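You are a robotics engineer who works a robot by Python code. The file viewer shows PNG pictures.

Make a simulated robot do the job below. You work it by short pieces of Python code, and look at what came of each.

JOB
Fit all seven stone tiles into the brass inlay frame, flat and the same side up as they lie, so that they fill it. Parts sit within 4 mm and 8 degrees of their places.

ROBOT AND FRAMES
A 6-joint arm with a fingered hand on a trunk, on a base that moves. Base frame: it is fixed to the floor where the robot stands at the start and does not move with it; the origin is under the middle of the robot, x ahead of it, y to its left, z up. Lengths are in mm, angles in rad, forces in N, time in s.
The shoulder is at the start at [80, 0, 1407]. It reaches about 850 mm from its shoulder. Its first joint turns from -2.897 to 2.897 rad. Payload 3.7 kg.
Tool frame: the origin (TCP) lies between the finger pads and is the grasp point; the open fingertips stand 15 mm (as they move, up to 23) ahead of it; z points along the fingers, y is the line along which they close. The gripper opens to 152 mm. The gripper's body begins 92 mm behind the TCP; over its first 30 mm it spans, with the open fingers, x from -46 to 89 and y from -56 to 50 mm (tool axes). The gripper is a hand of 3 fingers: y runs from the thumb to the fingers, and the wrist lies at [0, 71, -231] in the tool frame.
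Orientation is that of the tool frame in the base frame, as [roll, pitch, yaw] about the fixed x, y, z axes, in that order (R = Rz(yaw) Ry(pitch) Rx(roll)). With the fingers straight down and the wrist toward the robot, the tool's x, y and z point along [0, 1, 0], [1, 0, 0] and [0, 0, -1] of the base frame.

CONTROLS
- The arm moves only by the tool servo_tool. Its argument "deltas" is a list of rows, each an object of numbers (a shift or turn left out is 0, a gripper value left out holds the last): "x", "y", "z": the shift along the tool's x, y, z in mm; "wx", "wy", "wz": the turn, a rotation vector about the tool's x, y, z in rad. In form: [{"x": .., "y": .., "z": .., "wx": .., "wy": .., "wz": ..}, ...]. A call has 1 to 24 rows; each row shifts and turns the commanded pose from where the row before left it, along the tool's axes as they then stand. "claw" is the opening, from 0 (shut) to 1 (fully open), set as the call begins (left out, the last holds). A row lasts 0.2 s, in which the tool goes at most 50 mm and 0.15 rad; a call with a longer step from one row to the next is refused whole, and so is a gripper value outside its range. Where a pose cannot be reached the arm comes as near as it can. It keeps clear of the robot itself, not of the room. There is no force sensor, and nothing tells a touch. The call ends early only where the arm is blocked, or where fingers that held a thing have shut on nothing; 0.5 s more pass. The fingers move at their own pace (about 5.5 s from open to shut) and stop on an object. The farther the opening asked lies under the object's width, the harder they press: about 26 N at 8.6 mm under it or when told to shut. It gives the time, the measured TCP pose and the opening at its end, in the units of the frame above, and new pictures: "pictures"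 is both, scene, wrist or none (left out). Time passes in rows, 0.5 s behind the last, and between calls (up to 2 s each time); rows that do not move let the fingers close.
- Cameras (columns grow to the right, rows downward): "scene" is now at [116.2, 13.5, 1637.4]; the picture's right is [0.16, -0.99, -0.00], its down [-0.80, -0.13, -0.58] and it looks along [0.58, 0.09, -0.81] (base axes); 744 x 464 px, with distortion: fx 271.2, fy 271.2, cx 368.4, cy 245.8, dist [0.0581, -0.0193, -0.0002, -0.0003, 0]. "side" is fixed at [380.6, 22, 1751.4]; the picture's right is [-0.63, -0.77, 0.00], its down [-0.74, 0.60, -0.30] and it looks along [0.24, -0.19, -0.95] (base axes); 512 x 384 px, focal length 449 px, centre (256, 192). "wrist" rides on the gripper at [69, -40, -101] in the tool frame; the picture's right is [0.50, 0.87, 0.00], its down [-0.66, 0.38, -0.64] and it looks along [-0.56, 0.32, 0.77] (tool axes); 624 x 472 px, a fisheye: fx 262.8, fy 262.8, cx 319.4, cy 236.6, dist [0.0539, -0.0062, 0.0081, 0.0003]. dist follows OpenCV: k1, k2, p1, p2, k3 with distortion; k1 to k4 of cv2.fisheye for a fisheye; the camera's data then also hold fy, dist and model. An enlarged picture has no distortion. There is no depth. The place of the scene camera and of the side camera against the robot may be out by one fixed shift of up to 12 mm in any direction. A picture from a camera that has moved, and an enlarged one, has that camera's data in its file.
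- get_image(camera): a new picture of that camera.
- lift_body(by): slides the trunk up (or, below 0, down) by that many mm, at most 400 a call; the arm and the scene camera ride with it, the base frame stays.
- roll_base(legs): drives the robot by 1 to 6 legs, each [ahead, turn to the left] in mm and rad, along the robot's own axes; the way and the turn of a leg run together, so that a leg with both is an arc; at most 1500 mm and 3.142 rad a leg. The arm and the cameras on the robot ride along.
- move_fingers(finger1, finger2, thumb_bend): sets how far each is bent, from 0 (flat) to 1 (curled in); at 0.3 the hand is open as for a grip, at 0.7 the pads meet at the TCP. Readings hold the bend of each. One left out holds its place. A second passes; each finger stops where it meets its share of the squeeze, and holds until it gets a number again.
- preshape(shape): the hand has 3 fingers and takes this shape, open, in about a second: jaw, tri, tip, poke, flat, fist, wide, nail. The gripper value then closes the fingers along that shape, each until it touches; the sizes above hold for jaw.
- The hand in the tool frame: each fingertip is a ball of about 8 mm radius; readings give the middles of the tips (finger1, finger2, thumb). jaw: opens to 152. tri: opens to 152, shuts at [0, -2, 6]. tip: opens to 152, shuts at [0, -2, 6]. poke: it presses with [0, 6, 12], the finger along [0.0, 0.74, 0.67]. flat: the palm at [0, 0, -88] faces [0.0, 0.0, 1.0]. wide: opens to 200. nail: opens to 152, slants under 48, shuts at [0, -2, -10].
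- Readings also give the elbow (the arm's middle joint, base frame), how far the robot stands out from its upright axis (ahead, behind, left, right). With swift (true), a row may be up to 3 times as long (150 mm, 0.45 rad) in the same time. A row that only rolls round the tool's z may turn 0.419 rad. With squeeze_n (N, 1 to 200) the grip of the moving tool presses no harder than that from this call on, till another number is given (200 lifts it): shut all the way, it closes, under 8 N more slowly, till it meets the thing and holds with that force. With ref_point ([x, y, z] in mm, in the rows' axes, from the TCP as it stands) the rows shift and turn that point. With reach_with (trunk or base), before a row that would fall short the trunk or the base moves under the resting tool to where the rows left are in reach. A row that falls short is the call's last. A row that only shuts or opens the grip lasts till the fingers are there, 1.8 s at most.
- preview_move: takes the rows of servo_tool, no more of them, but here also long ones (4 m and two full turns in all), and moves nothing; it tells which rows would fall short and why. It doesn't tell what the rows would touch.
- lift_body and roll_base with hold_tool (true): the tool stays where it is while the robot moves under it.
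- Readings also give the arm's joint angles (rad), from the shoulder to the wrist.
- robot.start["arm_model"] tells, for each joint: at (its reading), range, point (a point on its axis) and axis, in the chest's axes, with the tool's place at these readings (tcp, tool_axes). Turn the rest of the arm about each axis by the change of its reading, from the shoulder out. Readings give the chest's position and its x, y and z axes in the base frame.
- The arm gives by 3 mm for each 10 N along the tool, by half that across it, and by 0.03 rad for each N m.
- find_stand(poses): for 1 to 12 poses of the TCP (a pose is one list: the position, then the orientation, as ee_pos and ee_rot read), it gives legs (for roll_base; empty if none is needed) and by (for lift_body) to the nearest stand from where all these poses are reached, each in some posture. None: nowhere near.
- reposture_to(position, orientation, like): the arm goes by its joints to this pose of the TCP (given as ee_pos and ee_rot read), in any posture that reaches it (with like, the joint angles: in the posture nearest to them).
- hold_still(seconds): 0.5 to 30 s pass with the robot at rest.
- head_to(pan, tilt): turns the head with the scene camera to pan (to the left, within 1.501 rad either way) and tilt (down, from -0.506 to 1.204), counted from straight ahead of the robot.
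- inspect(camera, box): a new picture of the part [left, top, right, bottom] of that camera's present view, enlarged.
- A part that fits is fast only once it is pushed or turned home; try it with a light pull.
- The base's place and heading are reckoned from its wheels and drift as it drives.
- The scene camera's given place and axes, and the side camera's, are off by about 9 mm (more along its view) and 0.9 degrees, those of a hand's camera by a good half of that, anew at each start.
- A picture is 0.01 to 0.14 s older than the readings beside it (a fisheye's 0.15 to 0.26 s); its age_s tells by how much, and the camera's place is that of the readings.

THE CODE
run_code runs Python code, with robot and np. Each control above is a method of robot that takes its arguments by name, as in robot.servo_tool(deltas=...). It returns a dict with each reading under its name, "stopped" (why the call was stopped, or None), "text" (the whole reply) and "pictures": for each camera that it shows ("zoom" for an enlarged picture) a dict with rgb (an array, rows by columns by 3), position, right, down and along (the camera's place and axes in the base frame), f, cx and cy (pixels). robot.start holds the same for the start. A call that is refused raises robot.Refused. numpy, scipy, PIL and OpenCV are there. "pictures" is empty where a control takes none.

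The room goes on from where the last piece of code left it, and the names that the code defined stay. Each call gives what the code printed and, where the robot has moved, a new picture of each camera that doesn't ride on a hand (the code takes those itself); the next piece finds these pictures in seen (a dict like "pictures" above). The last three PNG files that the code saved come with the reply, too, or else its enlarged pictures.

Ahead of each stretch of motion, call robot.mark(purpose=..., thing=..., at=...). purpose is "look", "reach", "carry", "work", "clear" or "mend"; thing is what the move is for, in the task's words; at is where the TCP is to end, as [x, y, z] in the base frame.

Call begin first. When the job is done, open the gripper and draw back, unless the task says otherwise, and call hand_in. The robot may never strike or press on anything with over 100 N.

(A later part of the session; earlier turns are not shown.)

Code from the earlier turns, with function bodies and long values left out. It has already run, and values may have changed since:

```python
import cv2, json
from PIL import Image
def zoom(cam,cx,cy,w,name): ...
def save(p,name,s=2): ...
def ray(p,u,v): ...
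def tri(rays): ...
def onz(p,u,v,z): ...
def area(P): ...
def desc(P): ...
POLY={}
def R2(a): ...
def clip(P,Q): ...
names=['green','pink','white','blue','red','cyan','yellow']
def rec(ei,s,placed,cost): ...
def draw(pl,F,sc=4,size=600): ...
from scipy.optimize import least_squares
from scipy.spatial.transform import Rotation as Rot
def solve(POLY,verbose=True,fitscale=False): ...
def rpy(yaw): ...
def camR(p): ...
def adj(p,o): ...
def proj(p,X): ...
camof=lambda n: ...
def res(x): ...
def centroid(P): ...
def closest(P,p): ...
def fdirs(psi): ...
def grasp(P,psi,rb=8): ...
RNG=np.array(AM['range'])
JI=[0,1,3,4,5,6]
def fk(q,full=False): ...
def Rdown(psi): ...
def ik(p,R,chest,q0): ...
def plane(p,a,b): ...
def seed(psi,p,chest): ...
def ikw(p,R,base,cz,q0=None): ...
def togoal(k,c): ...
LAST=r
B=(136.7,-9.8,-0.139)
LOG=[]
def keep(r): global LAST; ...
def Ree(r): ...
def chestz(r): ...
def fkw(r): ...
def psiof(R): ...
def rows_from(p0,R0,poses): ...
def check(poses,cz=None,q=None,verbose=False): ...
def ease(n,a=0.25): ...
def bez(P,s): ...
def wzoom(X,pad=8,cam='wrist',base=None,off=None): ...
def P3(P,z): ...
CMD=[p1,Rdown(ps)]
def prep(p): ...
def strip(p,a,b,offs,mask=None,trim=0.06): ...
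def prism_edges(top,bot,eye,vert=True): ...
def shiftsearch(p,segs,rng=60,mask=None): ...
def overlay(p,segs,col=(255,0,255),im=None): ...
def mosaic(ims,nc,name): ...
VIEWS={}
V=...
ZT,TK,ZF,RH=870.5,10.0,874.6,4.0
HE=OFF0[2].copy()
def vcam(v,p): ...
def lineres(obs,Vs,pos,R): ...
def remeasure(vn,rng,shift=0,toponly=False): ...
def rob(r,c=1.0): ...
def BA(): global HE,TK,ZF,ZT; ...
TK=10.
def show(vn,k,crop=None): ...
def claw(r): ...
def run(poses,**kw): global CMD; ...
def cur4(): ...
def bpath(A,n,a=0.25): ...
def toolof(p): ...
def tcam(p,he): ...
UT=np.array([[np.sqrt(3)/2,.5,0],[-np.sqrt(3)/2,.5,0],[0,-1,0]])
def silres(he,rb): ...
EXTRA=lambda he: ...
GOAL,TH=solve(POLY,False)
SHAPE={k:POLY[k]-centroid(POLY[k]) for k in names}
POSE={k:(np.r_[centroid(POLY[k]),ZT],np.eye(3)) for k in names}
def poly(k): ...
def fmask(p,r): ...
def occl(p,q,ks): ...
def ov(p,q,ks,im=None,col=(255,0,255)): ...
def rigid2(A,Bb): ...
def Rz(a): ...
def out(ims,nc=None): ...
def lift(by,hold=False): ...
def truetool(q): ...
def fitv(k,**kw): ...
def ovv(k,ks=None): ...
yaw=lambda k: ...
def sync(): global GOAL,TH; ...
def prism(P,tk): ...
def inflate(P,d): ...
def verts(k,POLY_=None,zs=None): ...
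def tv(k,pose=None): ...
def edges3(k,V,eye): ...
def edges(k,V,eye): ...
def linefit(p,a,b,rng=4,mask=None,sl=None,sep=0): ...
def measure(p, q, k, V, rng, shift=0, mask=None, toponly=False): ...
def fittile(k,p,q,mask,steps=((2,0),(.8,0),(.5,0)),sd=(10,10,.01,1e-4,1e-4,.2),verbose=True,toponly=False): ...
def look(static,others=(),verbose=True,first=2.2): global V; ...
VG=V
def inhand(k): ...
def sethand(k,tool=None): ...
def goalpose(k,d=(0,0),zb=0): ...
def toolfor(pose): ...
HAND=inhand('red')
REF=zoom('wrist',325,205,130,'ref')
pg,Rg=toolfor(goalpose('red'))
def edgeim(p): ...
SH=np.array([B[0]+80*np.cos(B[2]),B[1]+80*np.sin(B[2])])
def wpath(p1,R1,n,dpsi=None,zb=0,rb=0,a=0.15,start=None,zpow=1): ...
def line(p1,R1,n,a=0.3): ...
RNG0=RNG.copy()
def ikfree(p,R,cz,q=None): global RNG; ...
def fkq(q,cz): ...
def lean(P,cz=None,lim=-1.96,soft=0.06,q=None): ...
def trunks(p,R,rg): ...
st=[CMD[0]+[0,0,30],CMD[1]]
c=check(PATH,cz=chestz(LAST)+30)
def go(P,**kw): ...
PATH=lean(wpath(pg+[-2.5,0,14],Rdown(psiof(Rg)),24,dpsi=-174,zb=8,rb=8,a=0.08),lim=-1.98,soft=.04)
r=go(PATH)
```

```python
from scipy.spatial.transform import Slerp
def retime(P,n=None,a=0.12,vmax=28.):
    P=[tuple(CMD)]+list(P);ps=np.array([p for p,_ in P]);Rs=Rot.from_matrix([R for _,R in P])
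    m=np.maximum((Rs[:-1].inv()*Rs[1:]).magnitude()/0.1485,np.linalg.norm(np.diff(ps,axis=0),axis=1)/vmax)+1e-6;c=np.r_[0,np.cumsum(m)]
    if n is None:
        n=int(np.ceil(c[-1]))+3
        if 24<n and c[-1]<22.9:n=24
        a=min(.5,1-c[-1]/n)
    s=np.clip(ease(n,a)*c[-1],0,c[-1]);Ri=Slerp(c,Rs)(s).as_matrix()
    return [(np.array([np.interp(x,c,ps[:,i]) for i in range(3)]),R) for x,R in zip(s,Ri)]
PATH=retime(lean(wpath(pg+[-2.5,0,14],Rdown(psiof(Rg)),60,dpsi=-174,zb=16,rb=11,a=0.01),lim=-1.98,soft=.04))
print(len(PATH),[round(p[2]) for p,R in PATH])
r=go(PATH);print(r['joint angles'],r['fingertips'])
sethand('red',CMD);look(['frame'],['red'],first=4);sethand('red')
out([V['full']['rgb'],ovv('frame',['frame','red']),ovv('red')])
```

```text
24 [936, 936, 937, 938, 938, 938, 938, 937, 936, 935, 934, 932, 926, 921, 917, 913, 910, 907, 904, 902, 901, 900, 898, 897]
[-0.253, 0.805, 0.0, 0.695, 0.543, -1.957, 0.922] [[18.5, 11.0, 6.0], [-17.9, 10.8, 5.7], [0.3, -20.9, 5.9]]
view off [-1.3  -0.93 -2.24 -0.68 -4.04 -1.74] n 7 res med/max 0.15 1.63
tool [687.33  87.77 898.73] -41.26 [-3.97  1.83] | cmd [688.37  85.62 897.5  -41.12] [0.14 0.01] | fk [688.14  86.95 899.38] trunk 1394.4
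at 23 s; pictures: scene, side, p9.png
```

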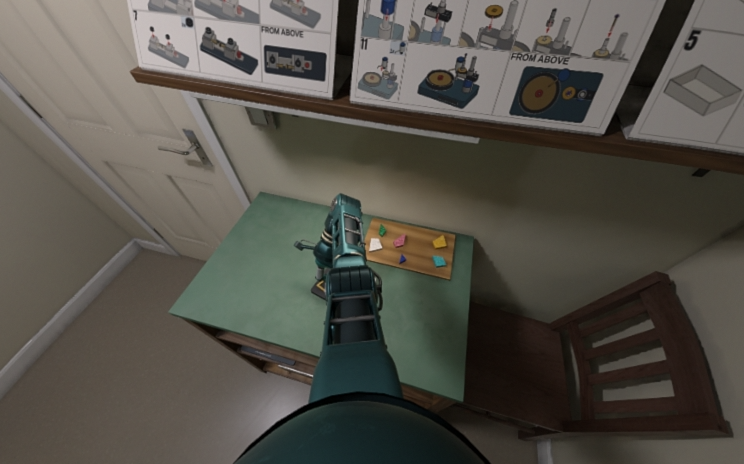

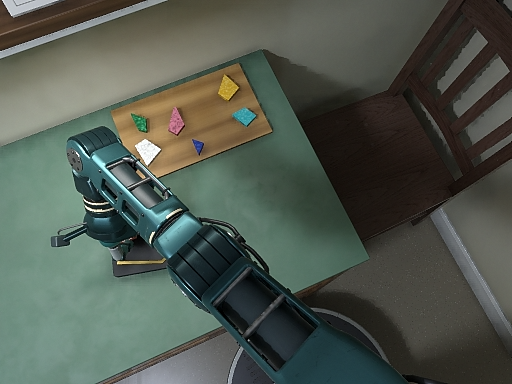

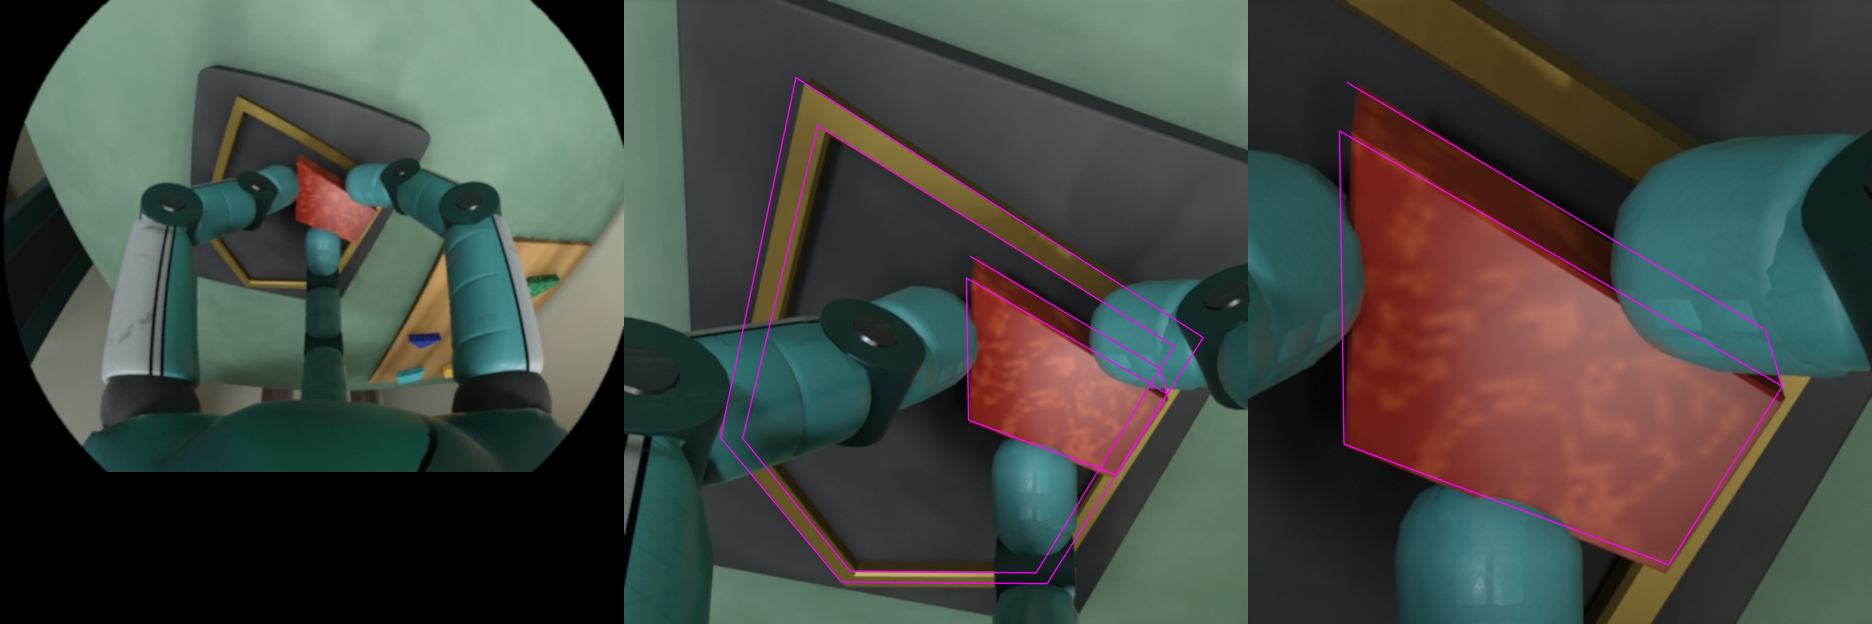

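```python
Fv=tv('frame');w=V['full']
za=wzoom(Fv[[0,5]],30,base=w,off=HE);zb=wzoom(Fv[[1,2,7]],14,base=w,off=HE);now=zoom('wrist',325,205,130,'now')
br=lambda im,g=.6:np.uint8(255*(im/255.)**g)
out([br(za['rgb']),br(zb['rgb']),np.dstack([edgeim(REF),edgeim(now),edgeim(now)])]);print(za['f'],zb['f'])
```

```text
1490.2 1748.9
at 23 s; pictures: p10.png
```

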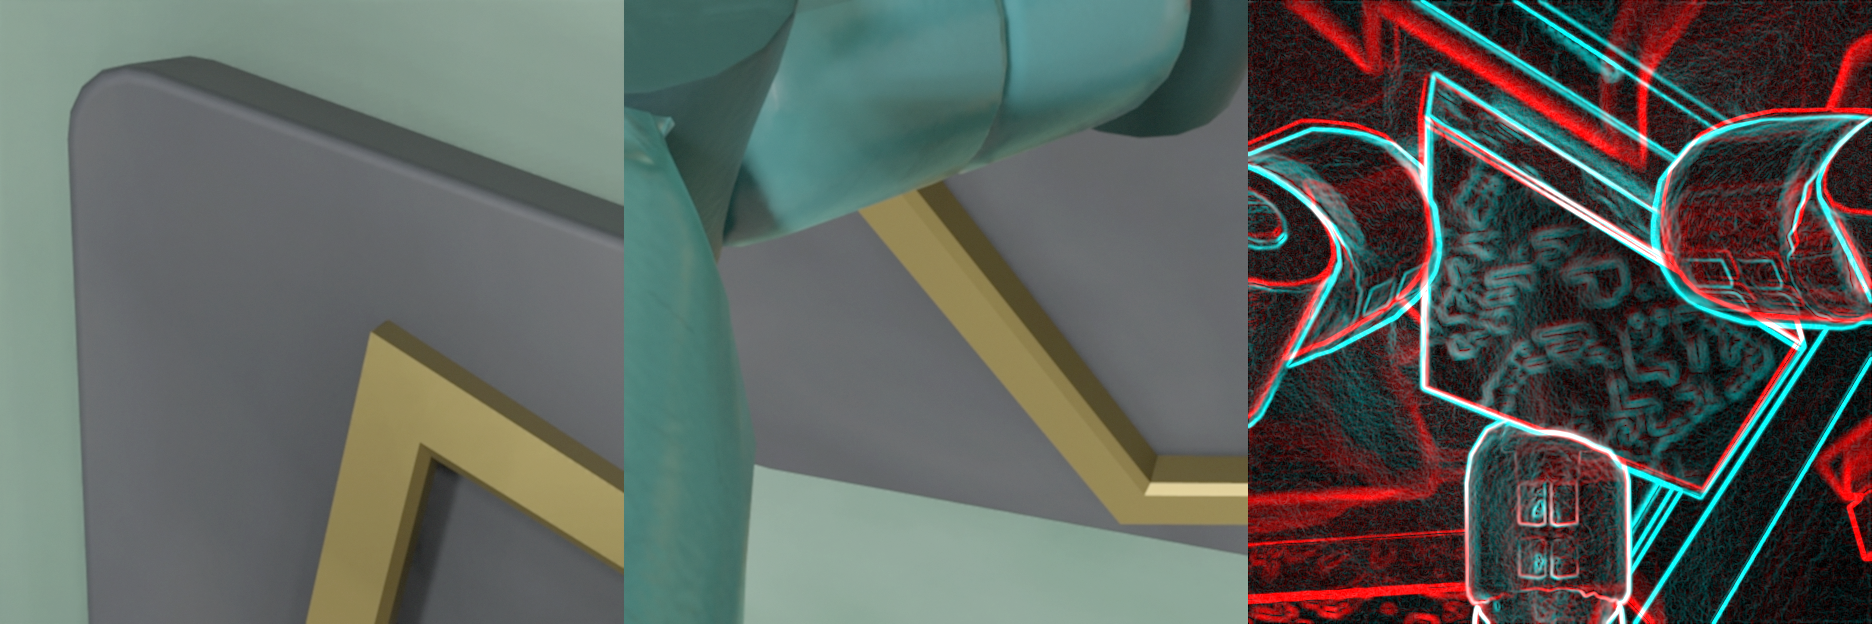

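```python
FP=np.array([6.0,1.0,1.0,4.0]);FS=['F0','F1','F2','F3','F4']
def fverts(O,zf,fp): W=inflate(O,-fp[0]);return np.vstack([P3(O,zf),P3(O,zf-fp[3]),P3(inflate(W,fp[1]),zf),P3(W,zf-fp[2]),P3(W,zf-fp[3])])
isF=lambda k:k=='frame' or k in FS
def verts(k,POLY_=None,zs=None,fp=None):
    Pq=POLY if POLY_ is None else POLY_;zt,tk,zf=(ZT,TK,ZF) if zs is None else zs
    return fverts(Pq['outer'],zf,FP if fp is None else fp) if isF(k) else prism(Pq[k],tk)+[0,0,zt]
def tv(k,pose=None):
    if isF(k): return verts('frame')
    p,R=POSE[k] if pose is None else pose;return prism(SHAPE[k],TK)@R.T+p
_e3=edges3
def edges3(k,V,eye):
    if not isF(k): return _e3(k,V,eye)
    if k=='frame': return [(i,(i+1)%5,'t') for i in range(5)]
    i=int(k[1]);j=(i+1)%5;e=V[j]-V[i];nr=np.array([e[1],-e[0],0])/np.linalg.norm(e);v=eye-V[i];a=np.arctan2(nr@v,v[2]);v=eye-V[15+i];b=np.arctan2(-nr@v,v[2])
    return [(5*r+i,5*r+j,'t') for r,ok in enumerate([a<0 or a>0.1,a>0.1,True,b>-.55 and (b<0 or b>.12),b>0.12]) if ok]
_m=measure
def measure(p,q,k,V,rng,shift=0,mask=None,toponly=False):
    if k not in FS or rng<0.6: return _m(p,q,k,V,min(rng,.35) if k in FS else rng,shift,mask,toponly)
    uv=proj(q,V);E=edges3(k,V,q['position']);i,j,_=E[0];dep=(V-q['position'])@q['along'];out=[]
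    for t0,t1 in((0,.34),(.33,.67),(.66,1)):
        S_=[proj(q,np.array([V[a]+(V[b]-V[a])*t for t in(t0,t1)])) for a,b,_ in E];a,b=S_[0];d=(b-a)/np.linalg.norm(b-a);n=np.array([-d[1],d[0]])
        seps=np.array([(s[0]+(s[1]-s[0])*(((a+b)/2-s[0])@d)/((s[1]-s[0])@d)-a)@n for s in S_]);dd=dep[i]+(dep[j]-dep[i])*(t0+t1)/2;px=rng*p['f']/dd;mid=seps.mean()
        offs=np.arange(seps.min()-px-1,seps.max()+px+1,.25)-mid;s=strip(p,a+n*mid,b+n*mid,offs,None if mask is None else cv2.dilate(mask,np.ones((int(np.ptp(seps)*.7)+1,)*2)))
        if s is None or len(s[0])<12: continue
        t,c,_,G=s;sc=np.sqrt(np.linalg.norm(G.mean(0),axis=1));oo=np.arange(-px,px,.25);tot=sum(np.interp(oo+x-mid,offs,sc) for x in seps);o=oo[tot.argmax()]
        pts=np.array([c.mean(0)+n*(o-mid)]*2);out.append(dict(k=k,i=i,j=j,ty='t',pts=pts,d=np.c_[(pts-[p['cx'],p['cy']])/p['f'],[1,1]],f=p['f'],w=.5*min(1,6*dd/p['f']),sc=tot.max()))
    return out
KEYS=names+['outer']
def BA():
    global HE,ZT,TK,ZF,FP,RH
    vs=[v for v in VIEWS.values() if v.get('obs')];P0=np.concatenate([POLY[k].ravel() for k in KEYS]);N=13
    def un(x):
        Pq={};i=N+6*len(vs)
        for k in KEYS:Pq[k]=x[i:i+POLY[k].size].reshape(-1,2).copy();i+=POLY[k].size
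        return Pq
    def f(x,split=False):
        Pq=un(x);Vs={k:verts(k,Pq,x[6:9],x[9:13]) for k in names+['frame']};Vs.update({k:Vs['frame'] for k in FS});r=[];pr=[x[:3]/6,x[3:6]/.008,(x[N+6*len(vs):]-P0)/10,EXTRA(x[:6]),[x[7]-10],x[9:13]-[6,1,1,4]]
        for i,v in enumerate(vs):
            o=x[N+6*i:N+6+6*i];p=next(iter(v['pics'].values()));q=adj(p,o+(x[:6] if v['kind']=='w' else 0))
            r.append(lineres(v['obs'],Vs,q['position'],camR(q)));pr+=[o[:3]/v['sd'][0],o[3:]/v['sd'][1]]
        if split:return r
        return np.concatenate([rob(np.concatenate(r)/.4,1.5)]+pr)
    s=least_squares(f,np.r_[HE,ZT,TK,ZF,FP,np.concatenate([v['off'] for v in vs]),P0],x_scale='jac',max_nfev=40);x=s.x
    HE=x[:6].copy();ZT,TK,ZF=x[6:9];FP=x[9:13].copy();RH=FP[3];POLY.update(un(x));POLY['frame']=inflate(POLY['outer'],-FP[0]);sd=np.sqrt(np.diag(np.linalg.inv(s.jac.T@s.jac)));m=np.array([1,1,1,1e3,1e3,1e3])
    print('HE',HE*m,sd[:6]*m,'ZT,TK,ZF,FP',x[6:13],sd[6:13],s.nfev)
    for i,(v,r) in enumerate(zip(vs,f(x,True))):
        v['off']=x[N+6*i:N+6+6*i].copy()
        if i>=len(vs)-3:print([n for n in VIEWS if VIEWS[n] is v][0],v['off']*m,len(r),'med',np.median(abs(r)).round(2),'n>1.5',(abs(r)>1.5).sum())
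def zpts(k):
    if k not in FS:return tv(k)
    i=int(k[1]);j=(i+1)%5;return tv(k)[[i,j,20+i,20+j]]
def look(static,others=(),verbose=True,first=2.2):
    global V
    w=robot.get_image(camera='wrist')['pictures']['wrist']
    V=v=dict(r=LOG[-1],full=w,kind='w',off=np.zeros(6),sd=(.7,.0025),pics={},cmd=[CMD[0].copy(),CMD[1].copy()])
    for k in list(static)+list(others):
        p=v['pics'][k]=wzoom(zpts(k),12,base=w,off=HE);p['mask']=fmask(p,LAST)
    def f(x):
        q=adj(w,x+HE);return lineres(v['obs'],{k:tv(k) for k in static},q['position'],camR(q))
    for rng in ((first,.9,.5) if static else ()):
        v['obs']=[]
        for k in static:
            p=v['pics'][k];q=vcam(v,p);m=p['mask']|occl(p,q,[o for o in names if POSE[o][0][0]<735] if isF(k) else [o for o in others if POSE[o][0][2]>POSE[k][0][2]+1])
            v['obs']+=measure(p,q,k,tv(k),rng,0,m,toponly=rng>1 or POSE.get(k,[[999]])[0][0]<735)
        s=least_squares(lambda x:np.r_[rob(f(x)/.4,max(1.5,rng*3)),x[:3]/v['sd'][0],x[3:]/v['sd'][1]],v['off'],x_scale='jac');v['off']=s.x
    v['tool']=p,R=truetool(vcam(v,w))
    if verbose:
        if static: r=f(v['off']);print('view off',v['off']*[1,1,1,1e3,1e3,1e3],'n',len(v['obs']),'res med/max',np.median(abs(r)).round(2),abs(r).max().round(2))
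        print('tool',p,np.degrees(psiof(R)).round(2),R[:2,2]*1e3,'| cmd',cur4(),CMD[1][:2,2]*1e3,'| fk',fkw(LAST)[0],'trunk',chestz(LAST))
    return v
look(FS+['blue','green','cyan'],['red'],first=5)
VIEWS['v6']=V;BA()
for vn in('side','sc1','sc2'):remeasure(vn,.5)
sync();look(FS+['blue','green','cyan'],['red']);VIEWS['v6']=V;BA();sync();solve(POLY);V['tool']=truetool(vcam(V,V['full']))
sethand('red');fitv('red',sd=(2,2,.5,.01,.01,.03))
out([ov(za,adj(za,HE+V['off']),FS),ov(zb,adj(zb,HE+V['off']),FS),ovv('red',['red','F3','F4'])])
```

```text
view off [-3.07 -2.   -1.9   0.48 -1.93 -3.78] n 29 res med/max 0.34 2.93
tool [685.96  88.77 897.7 ] -41.09 [-3.45  2.9 ] | cmd [688.37  85.62 897.5  -41.12] [0.14 0.01] | fk [688.14  86.95 899.38] trunk 1394.4
HE [-0.9   6.6   7.77 -5.03 -5.81  5.41] [0.35 0.42 0.7  1.09 1.59 1.65] ZT,TK,ZF,FP [868.28  10.36 872.15   6.04   0.88   1.03   4.61] [0.8  0.05 0.81 0.06 0.05 0.09 0.15] 17
v4 [ 0.14 -0.52  0.91  2.07  2.17  1.19] 54 med 0.16 n>1.5 0
v5 [ 0.69  0.68 -0.16  0.09  1.28 -1.42] 66 med 0.14 n>1.5 0
v6 [-0.25 -0.07 -0.7   0.26 -6.21 -1.98] 58 med 0.14 n>1.5 2
view off [-0.21  0.04 -0.77  0.73 -6.32 -1.95] n 29 res med/max 0.16 1.69
tool [687.83  86.09 898.13] -41.33 [-5.52  3.59] | cmd [688.37  85.62 897.5  -41.12] [0.14 0.01] | fk [688.14  86.95 899.38] trunk 1394.4
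HE [-1.07  6.49  7.64 -5.65 -5.89  7.88] [0.35 0.42 0.7  1.09 1.61 1.72] ZT,TK,ZF,FP [868.72  10.36 871.29   5.99   0.87   1.07   4.95] [0.8  0.06 0.82 0.06 0.05 0.08 0.08] 13
v4 [ 0.09 -0.43  0.62  1.68  1.11  1.11] 54 med 0.16 n>1.5 0
v5 [ 0.71  0.77 -0.47  0.01 -0.3  -1.6 ] 66 med 0.14 n>1.5 0
v6 [-0.72 -0.66  0.14 -0.79 -1.73 -0.72] 58 med 0.12 n>1.5 0
('green', 2, 'red', 2) [0.55 0.6 ]
('pink', 3, 'yellow', 2) [0.48 0.54]
('white', 2, 'cyan', 0) [0.52 0.44]
('pink', 2, 'cyan', 1) [0.5  0.51]
('yellow', 3, 'white', 1) [0.45 0.41]
('blue', 2, 'green', 0) [0.57 0.54]
('yellow', 0, 'blue', 1) [0.55 0.52]
('red', 3, 'white', 0) [0.43 0.46]
('green', 1, 'white', 0) [0.53 0.5 ]
('green', 4, 'frame', 0) [0.12 0.34]
('blue', 0, 'frame', 0) [0.23 0.24]
('yellow', 1, 'frame', 0) [0.1  0.15]
('pink', 4, 'frame', 0) [0.2 0.3]
('pink', 0, 'frame', 1) [0.17 0.14]
('pink', 1, 'frame', 2) [0.25 0.22]
('cyan', 2, 'frame', 2) [0.2  0.13]
('cyan', 3, 'frame', 3) [0.23 0.18]
('white', 3, 'frame', 3) [0.16 0.12]
('red', 0, 'frame', 3) [0.25 0.29]
('red', 1, 'frame', 4) [0.1  0.21]
('green', 3, 'frame', 4) [0.2  0.23]
scale,gap,framegap [-8803.32     0.5      0.2 ]
{'green': np.float64(106.9), 'pink': np.float64(146.1), 'white': np.float64(-31.1), 'blue': np.float64(-69.1), 'red': np.float64(-167.3), 'cyan': np.float64(-25.4), 'yellow': np.float64(-52.0)}
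red d [ 1.27 -1.3   0.42] [-0.73  0.17 -1.24] n 4 res med/max 0.24 1.1
at 23 s; pictures: p11.png
```

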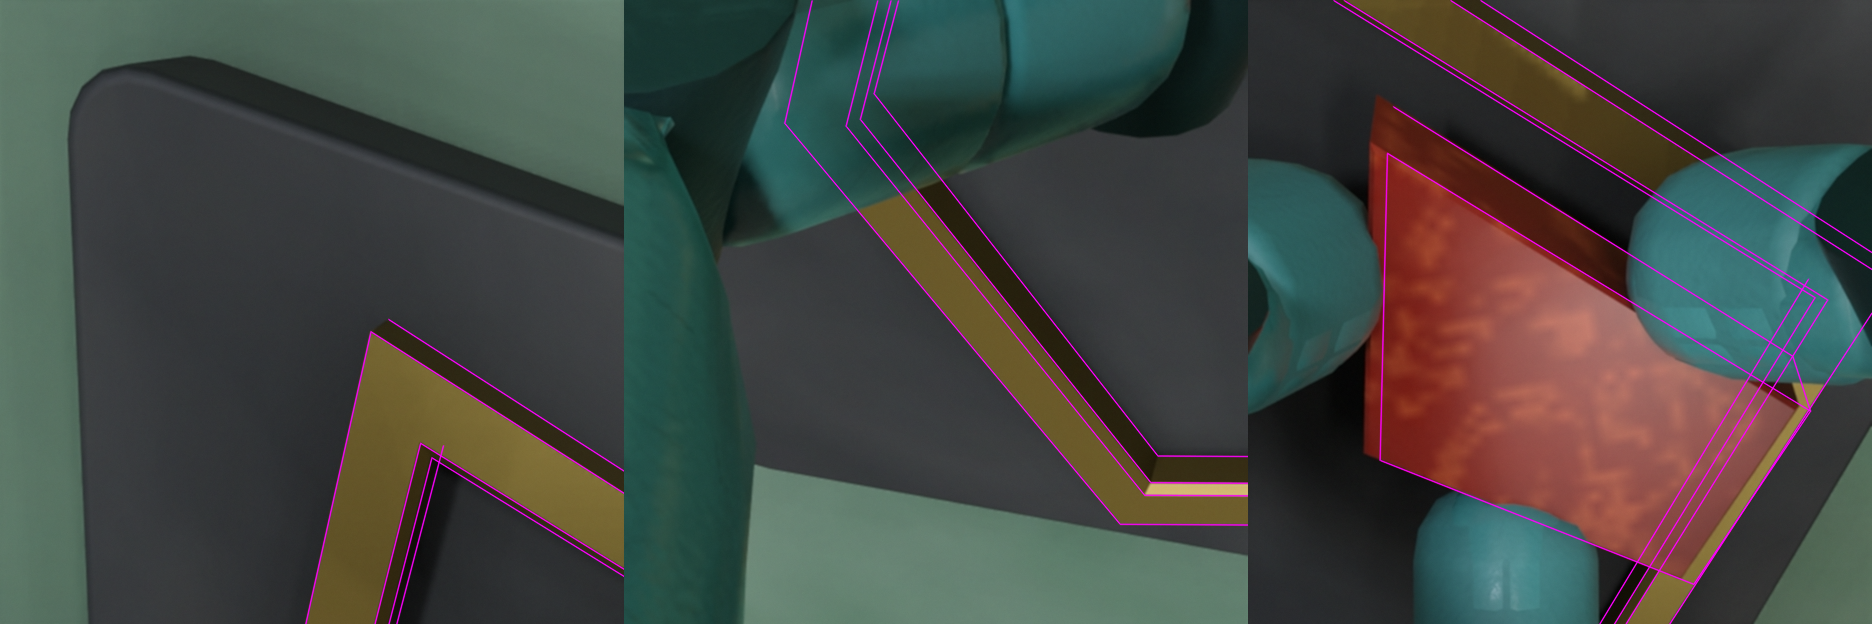

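```python
RES=0.15;TN=520
def rect(k,p,q,pose,mask=None):
    g_=(np.arange(TN)-TN/2)*RES;X,Y=np.meshgrid(g_,g_);W=np.c_[X.ravel(),Y.ravel(),np.zeros(X.size)]@pose[1].T+pose[0]
    uv=(proj(q,W)-.5).astype(np.float32).reshape(TN,TN,2);im=cv2.remap(np.log(p['rgb'].astype(np.float32)+8).mean(2),uv[...,0],uv[...,1],cv2.INTER_LINEAR)
    ok=cv2.remap(np.ones(p['rgb'].shape[:2],np.uint8) if mask is None else np.uint8(mask==0),uv[...,0],uv[...,1],cv2.INTER_NEAREST)
    m=np.zeros((TN,TN),np.uint8);cv2.fillConvexPoly(m,np.int32(SHAPE[k]/RES+TN/2),1);m=cv2.erode(m,cv2.getStructuringElement(cv2.MORPH_ELLIPSE,(17,17)));m=(m&ok).astype(np.float32)
    gb=lambda s:cv2.GaussianBlur(im*m,(0,0),s)/(cv2.GaussianBlur(m,(0,0),s)+1e-6)
    return (gb(1.3)-gb(8))*m,m
def mktex(k,vn='v2'):
    v=VIEWS[vn];p=v['pics'][k];TEX[k]=rect(k,p,vcam(v,p),(np.r_[centroid(POLY[k]),ZT],np.eye(3)))
TEX={}
for k in names:mktex(k)
def texobs(k,p,q,pose,mask,rng):
    T,Tm=TEX[k];I,Im=rect(k,p,q,pose,mask);h=18;r=int(rng/RES)+2;L=[];M=[]
    for y in range(h+r,TN-h-r,20):
        for x in range(h+r,TN-h-r,20):
            if Tm[y-h:y+h+1,x-h:x+h+1].mean()<.85 or Im[y-h:y+h+1,x-h:x+h+1].mean()<.85: continue
            c=cv2.matchTemplate(I[y-h-r:y+h+r+1,x-h-r:x+h+r+1],T[y-h:y+h+1,x-h:x+h+1],cv2.TM_CCOEFF_NORMED);j,i=np.unravel_index(c.argmax(),c.shape)
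            if c[j,i]<.6 or not(0<i<2*r and 0<j<2*r):continue
            sub=lambda a,b,d:.5*(a-d)/(a-2*b+d)
            L.append([x,y]);M.append([x+i-r+sub(*c[j,i-1:i+2]),y+j-r+sub(*c[j-1:j+2,i])])
    if len(L)<3:return None
    L=P3((np.array(L)-TN/2)*RES,0);M=P3((np.array(M)-TN/2)*RES,0)@pose[1].T+pose[0];d=(M-q['position'])@camR(q)
    return L,d/np.linalg.norm(d,axis=1)[:,None]
def texres(to,pose,q):
    if to is None:return np.zeros(0)
    L,d=to;X=(L@pose[1].T+pose[0]-q['position'])@camR(q);e1=np.cross(d,[0,1,0]);e1/=np.linalg.norm(e1,axis=1)[:,None];e2=np.cross(d,e1)
    return np.c_[(X*e1).sum(1),(X*e2).sum(1)].ravel()
FLAT=(10,10,.01,1e-4,1e-4,.2);FREE=(5,5,5,.1,.1,.1)
def fittile(k,p,q,mask,rng=3,sd=FLAT,verbose=True,toponly=True):
    p0,R0=POSE[k];x=np.zeros(6);po=lambda x:(p0+x[:3],Rot.from_rotvec(x[3:]).as_matrix()@R0)
    for it,rg in enumerate((rng,1,.5)):
        to=texobs(k,p,q,po(x),mask,rg)
        if to is None: print(k,'NO TEXTURE');
        ob=measure(p,q,k,tv(k,po(x)),.35 if to is not None else rg,0,mask,toponly) if it==2 or to is None else []
        if to is None and len(ob)<2:return
        sdd=np.array(sd)*([1,1,.1,.1,.1,1] if it==0 else 1)
        f=lambda x:np.r_[rob(texres(to,po(x),q)/.05,1.5 if it else 8),rob(lineres(ob,{k:tv(k,po(x))},q['position'],camR(q))/.5) if ob else [],x/sdd]
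        s=least_squares(f,x,x_scale='jac');x=s.x
    POSE[k]=po(x);r=texres(to,POSE[k],q);e=np.sqrt(np.diag(np.linalg.inv(s.jac.T@s.jac)))
    if verbose:print(k,'d',x[:3],np.degrees(x[3:]),'sd z',e[2].round(2),'tilt',np.degrees(e[3:5]),'ntex',len(r)//2,'med',np.median(abs(r)).round(3) if len(r) else 0,'edges',len(ob),np.abs(lineres(ob,{k:tv(k)},q['position'],camR(q))).max().round(2) if ob else 0)
    return to
sethand('red');fitv('red',sd=FREE);print(inhand('red')[0],HAND[0]);H2=inhand('red')
Vn=V;V=VG;V['tool']=truetool(vcam(V,V['full']));sethand('red');fitv('red',sd=FREE);print('at grasp',inhand('red')[0],POSE['red'][0],np.degrees(POSE['red'][1][:2,2]),V['tool'][0])
V=Vn;HAND=H2;sethand('red');print(POSE['red'][0],np.degrees(POSE['red'][1][:2,2]),np.degrees(yaw('red')),goalpose('red')[0])
out([ovv('red'),np.dstack([np.uint8(np.clip(TEX['red'][0]*1500+128,0,255))]*3)])
```

```text
red d [0.2  0.67 1.86] [ 0.1   0.13 -1.8 ] sd z 0.13 tilt [0.15 0.14] ntex 54 med 0.011 edges 4 0.65
[0.78 4.85 4.5 ] [0.15 5.14 6.37]
red d [-0.06 -0.5   0.72] [ 0.02  0.08 -0.25] sd z 0.12 tilt [0.15 0.14] ntex 57 med 0.014 edges 4 1.32
at grasp [0.53 4.82 5.64] [ 806.15 -171.81  868.11] [ 0.08 -0.02] [ 809.82 -174.99  873.74]
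[692.    83.29 892.57] [ 0.29 -0.39] -169.16668186846098 [696.72  80.3  876.7 ]
at 23 s; pictures: p12.png
```

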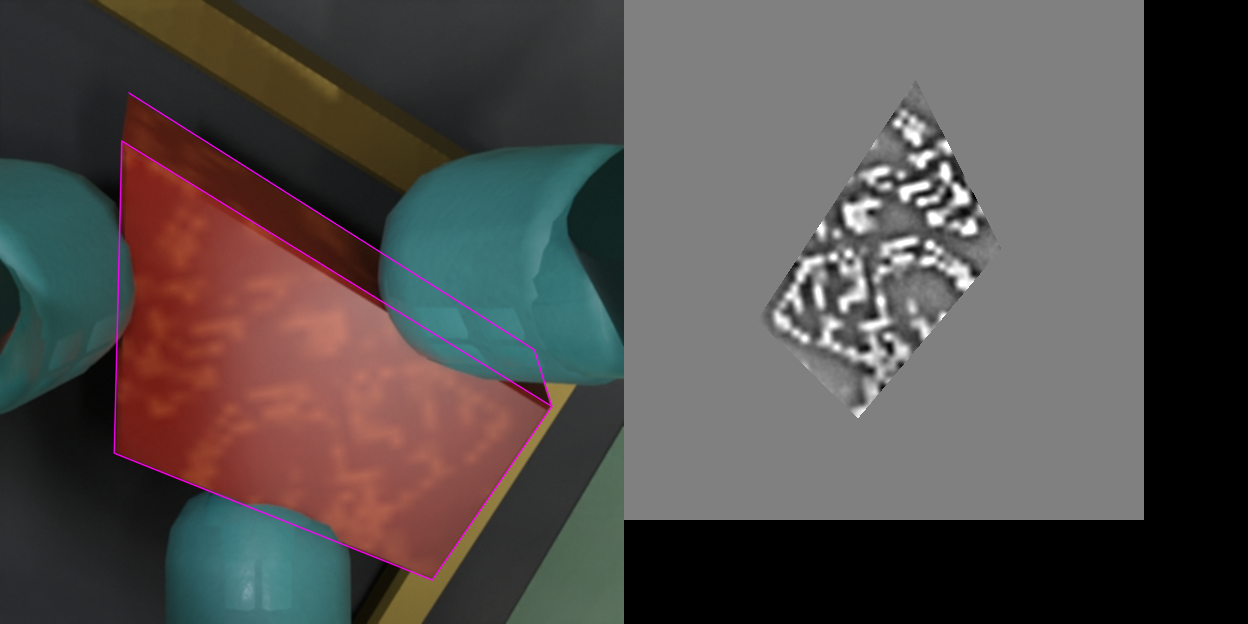

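```python
ims=[]
for k in('blue','cyan','green'):
    p=V['pics'][k];q=vcam(V,p);c=proj(q,tv(k)).mean(0).astype(int);im=ov({**p,'rgb':br(p['rgb'],.5)},q,[]) if 0 else br(p['rgb'],.5)
    for u in proj(q,tv(k)[:2*len(SHAPE[k])]):cv2.circle(im,(int(u[0]),int(u[1])),1,(255,0,255),-1)
    ims.append(cv2.resize(im[max(0,c[1]-100):c[1]+100,max(0,c[0]-150):c[0]+150],None,fx=2,fy=2,interpolation=cv2.INTER_CUBIC))
for vn,k in(('v5','white'),('v5','blue'),('v4','pink')):
    p=VIEWS[vn]['pics'][k];ims.append(br(p['rgb'],.5)[100:500,12:612])
out(ims,3)
```

```text
at 23 s; pictures: p13.png
```

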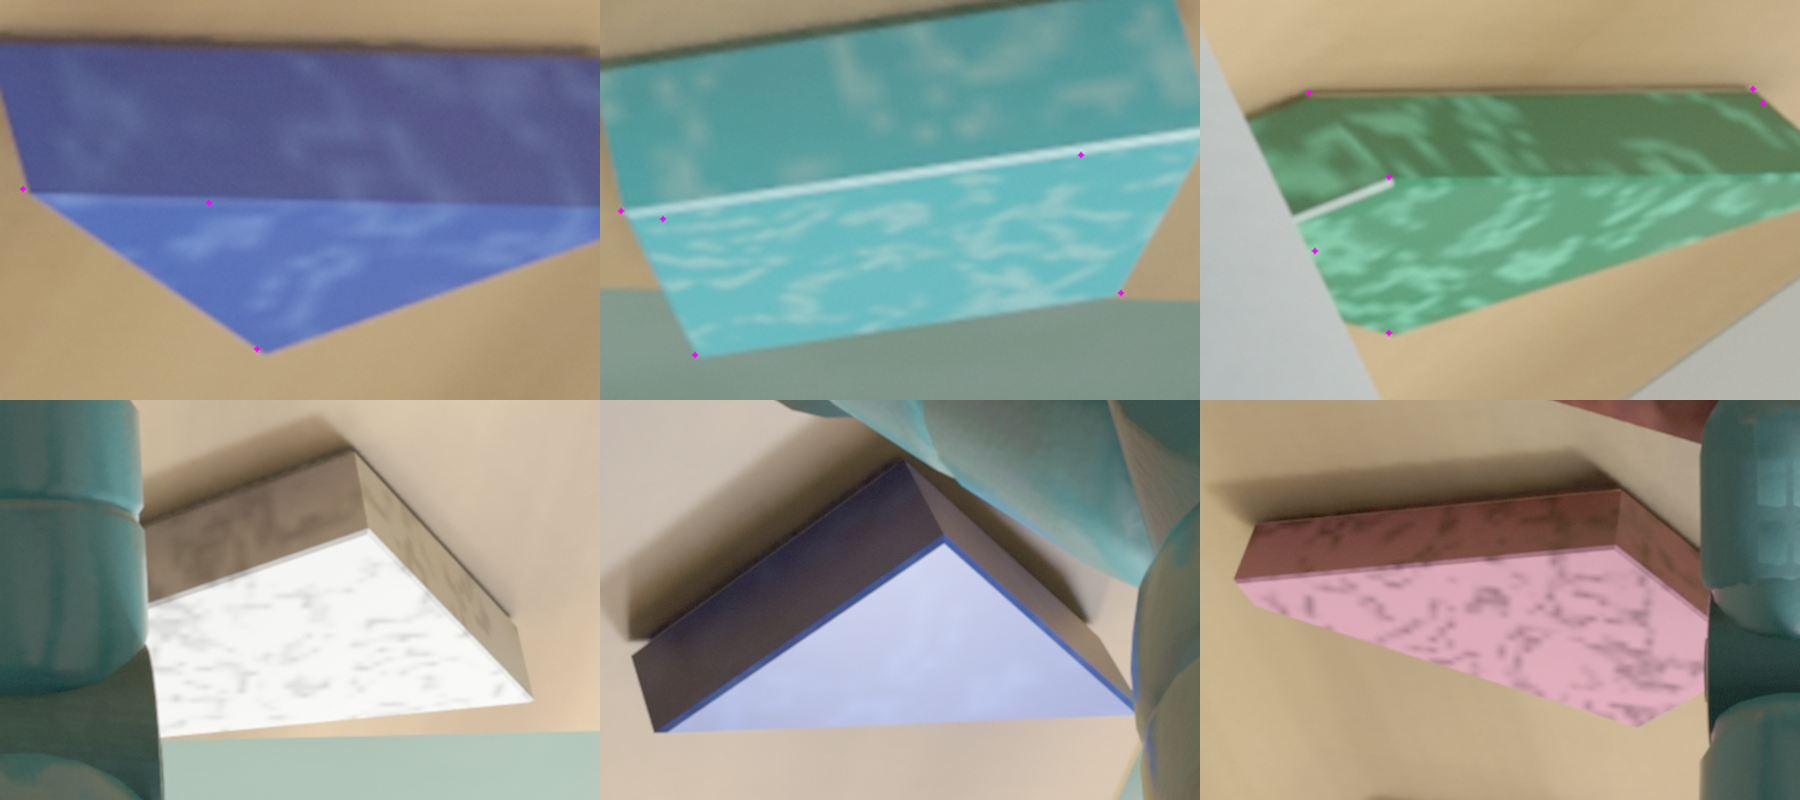

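```python
TT=11.0
def goalpose(k,d=(0,0),zb=0): return np.r_[centroid(GOAL[k])+d,ZF-RH+TT+zb],Rz(TH[k])
def err(k,d=(0,0)):
    n=len(SHAPE[k]);gp=goalpose(k,d);e=tv(k)[n:2*n]-tv(k,gp)[n:2*n];c=POSE[k][0]+POSE[k][1]@[0,0,-TT]-(gp[0]-[0,0,TT])
    print('ERR',k,'centre',c,'yaw',np.degrees((yaw(k)-TH[k]+np.pi)%(2*np.pi)-np.pi).round(2),'tilt',np.degrees(POSE[k][1][:2,2]),'worst corner',np.linalg.norm(e[:,:2],axis=1).max().round(2),'z',e[:,2]);return c
def corrected(p,R):
    pm,Rm=V['tool'];return CMD[0]+p-pm,Rot.from_matrix(R@Rm.T@CMD[1]).as_matrix()
def lookheld(k,static=FS,**kw):
    global HAND
    sethand(k,CMD);look(static,[k],**kw);sethand(k);fitv(k,sd=FREE,rng=2);HAND=inhand(k);return err(k)
def aim(k,zb,n=4,d=(0,0)):
    r=go(line(*corrected(*toolfor(goalpose(k,d,zb))),n));print(r['joint angles'],r['fingertips'])
err('red');aim('red',7.0,5);lookheld('red');VIEWS['v7']=V
out([ovv('red',['red','F3','F4'])])
```

```text
ERR red centre [-4.77  3.07 15.23] yaw -1.87 tilt [ 0.29 -0.39] worst corner 6.21 z [15.02 15.09 15.47 15.31]
[-0.251, 0.867, 0.0, 0.531, 0.503, -1.883, 0.84] [[18.5, 11.0, 6.0], [-17.9, 10.8, 5.7], [0.1, -22.0, 5.6]]
view off [ 0.89  0.89  0.12 -0.46  0.02  0.67] n 18 res med/max 0.08 0.49
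tool [692.88  82.89 889.07] -39.57 [ 1.35 -5.15] | cmd [692.98  82.52 889.23 -39.25] [ 5.35 -6.68] | fk [693.02  83.13 890.03] trunk 1394.4
red d [-0.16 -0.05 -0.02] [ 0.32 -0.21  0.09] sd z 0.12 tilt [0.15 0.13] ntex 57 med 0.014 edges 4 2.05
ERR red centre [0.26 0.09 7.22] yaw -0.13 tilt [-0.09 -0.34] worst corner 0.34 z [7.09 7.23 7.37 7.18]
at 25 s; pictures: scene, side, p14.png
```

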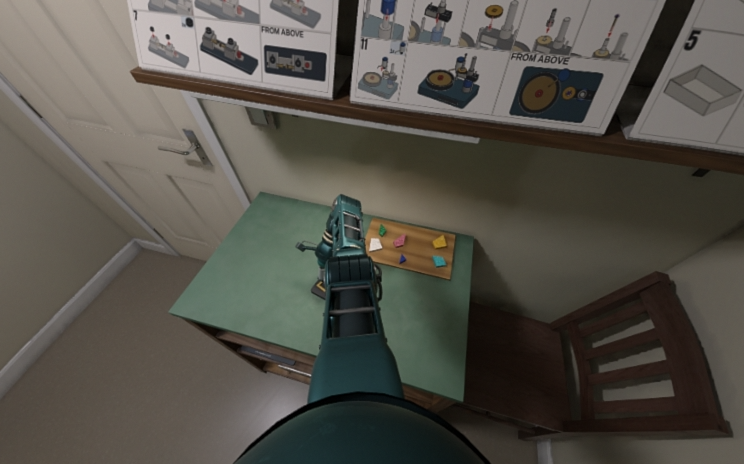

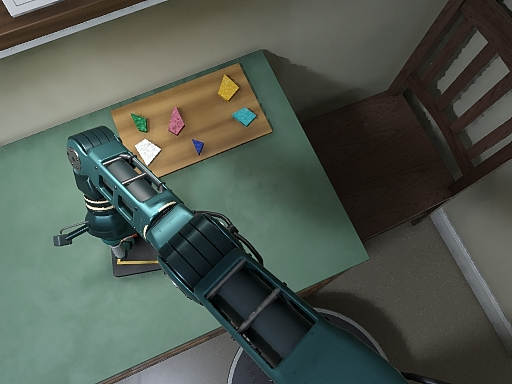

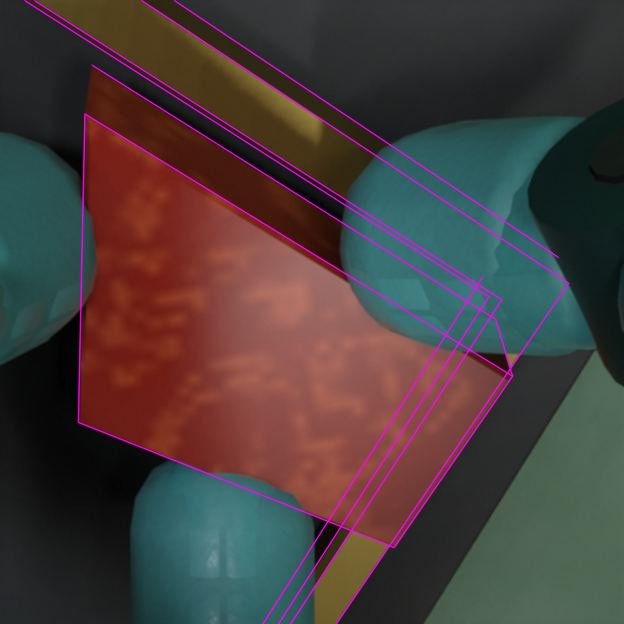

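```python
aim('red',3.8,3,d=(0.15,0));lookheld('red')
```

```text
[-0.257, 0.885, 0.0, 0.487, 0.49, -1.861, 0.826] [[18.2, 10.8, 5.1], [-17.8, 11.2, 5.0], [0.1, -22.0, 5.6]]
view off [ 0.45 -0.17 -0.83 -3.26 -1.06 -1.44] n 17 res med/max 0.12 0.74
tool [693.78  83.   886.3 ] -39.02 [  2.85 -15.64] | cmd [692.89  82.51 885.8  -39.11] [  3.81 -12.69] | fk [693.71  84.04 888.24] trunk 1394.4
red d [-0.03 -0.06  0.02] [-0.37 -0.1   0.02] sd z 0.12 tilt [0.15 0.13] ntex 56 med 0.017 edges 4 0.77
ERR red centre [ 1.2  -0.04  4.51] yaw 0.44 tilt [-0.27  0.63] worst corner 1.38 z [4.82 4.66 4.15 4.45]
at 26 s; pictures: scene, side, 168_zoom.png, 169_zoom.png, 170_zoom.png
```

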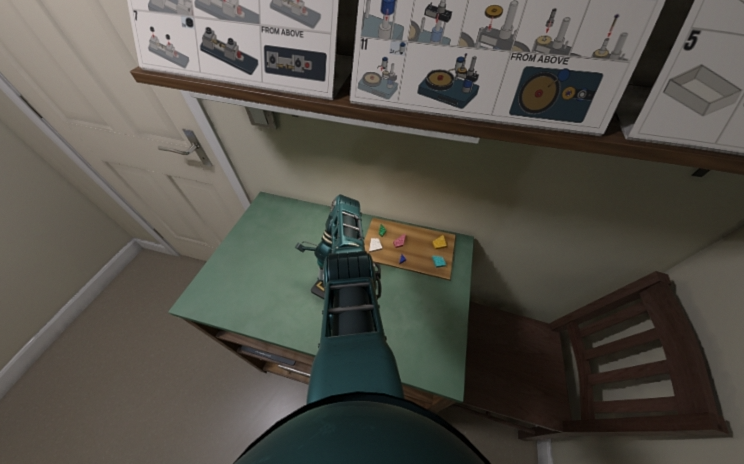

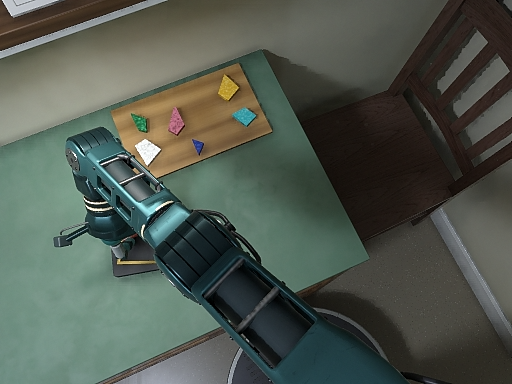

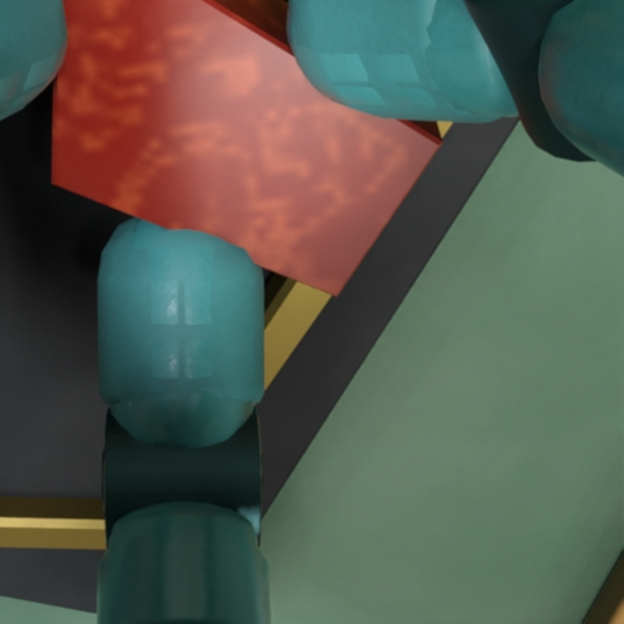

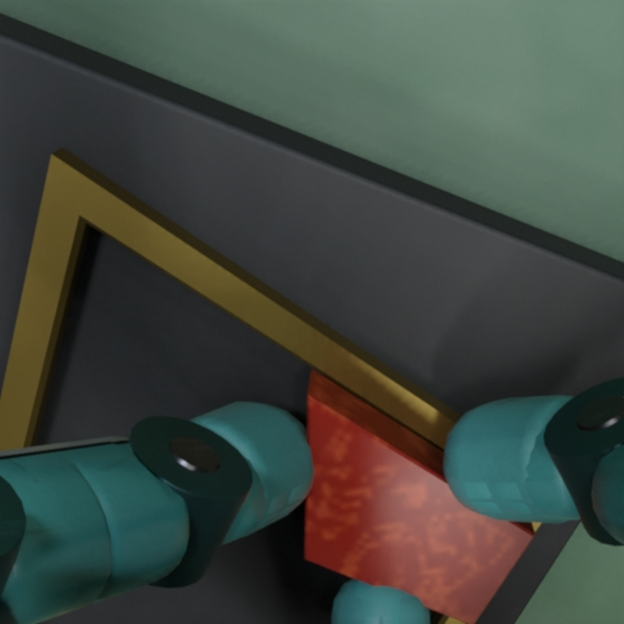

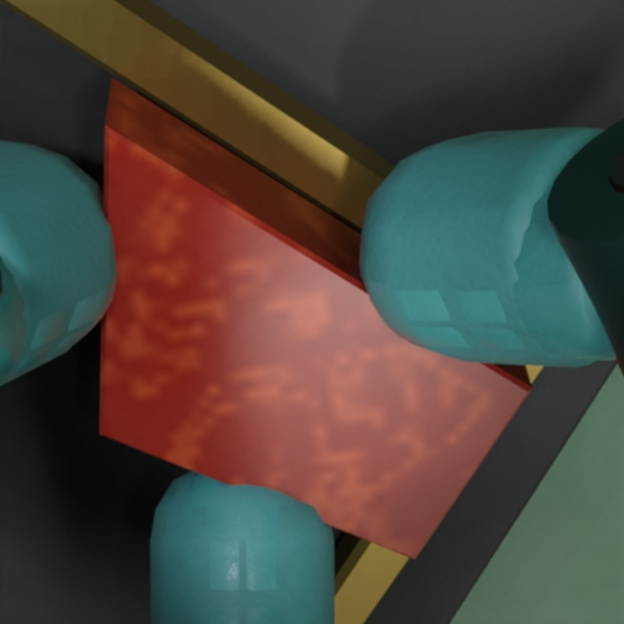

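```python
_save=Image.fromarray(np.zeros((8,8,3),np.uint8))
def blank(): _save.save('z.png')
r=go(line(CMD[0]+[-0.9,0,0],Rz(np.radians(-0.3))@CMD[1],2));print(r['joint angles'],r['fingertips']);lookheld('red');blank()
```

```text
[-0.257, 0.864, 0.0, 0.531, 0.497, -1.873, 0.841] [[18.2, 10.8, 5.1], [-17.8, 11.4, 5.3], [0.1, -22.0, 5.6]]
view off [ 0.76 -0.48  0.72 -0.64  1.31  0.49] n 17 res med/max 0.13 0.84
tool [693.61  83.11 885.8 ] -39.52 [  8.12 -13.36] | cmd [691.99  82.51 885.8  -39.41] [  3.75 -12.71] | fk [693.18  84.63 887.82] trunk 1394.4
red d [0.07 0.08 0.24] [ 0.58 -1.07 -0.04] sd z 0.11 tilt [0.15 0.13] ntex 57 med 0.012 edges 4 0.86
ERR red centre [1.36 0.26 4.27] yaw -0.09 tilt [-1.64 -0.08] worst corner 1.41 z [4.5  4.89 3.99 3.72]
at 27 s; pictures: scene, side, z.png
```

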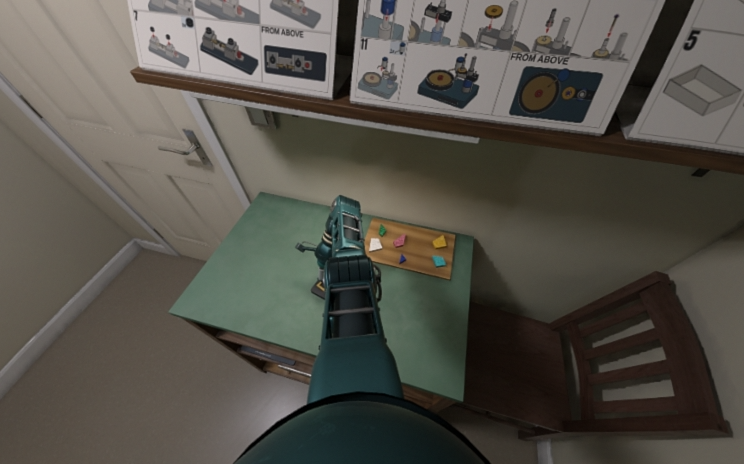

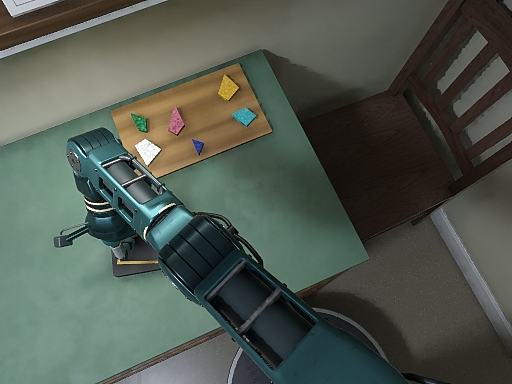

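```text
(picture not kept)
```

```python
def release(k,dr=4):
    robot.mark(purpose='clear',thing=k+' stone tile',at=(CMD[0]+[0,0,25]).round(1).tolist())
    rr=np.mean([t@u for t,u in zip(np.array(LAST['fingertips']),UT)])
    r=keep(robot.servo_tool(deltas=[{}],claw=claw(rr+dr)));print(r['fingertips'])
def lookplaced(k,static=FS):
    POSE[k]=goalpose(k);look(static,[k]);fitv(k,sd=FREE,rng=4);return err(k)
release('red');lookplaced('red');out([ovv('red',['red','F3','F4'])])
```

```text
[[19.8, 10.6, 5.1], [-21.4, 12.6, 5.4], [-0.3, -23.9, 5.2]]
view off [ 1.74 -1.06  0.28 -1.12  0.29  0.19] n 18 res med/max 0.12 0.54
tool [692.65  82.74 885.39] -39.53 [  5.97 -14.69] | cmd [691.99  82.51 885.8  -39.41] [  3.75 -12.71] | fk [692.56  84.55 887.41] trunk 1394.4
red d [-0.11 -1.13  2.18] [-2.1  -9.13  2.27] sd z 0.08 tilt [0.12 0.11] ntex 67 med 0.008 edges 4 1.16
ERR red centre [ 1.64 -1.5   2.33] yaw 2.58 tilt [-9.13  1.91] worst corner 2.9 z [ 4.73  5.95 -0.54 -0.57]
at 28 s; pictures: scene, side, p15.png
```

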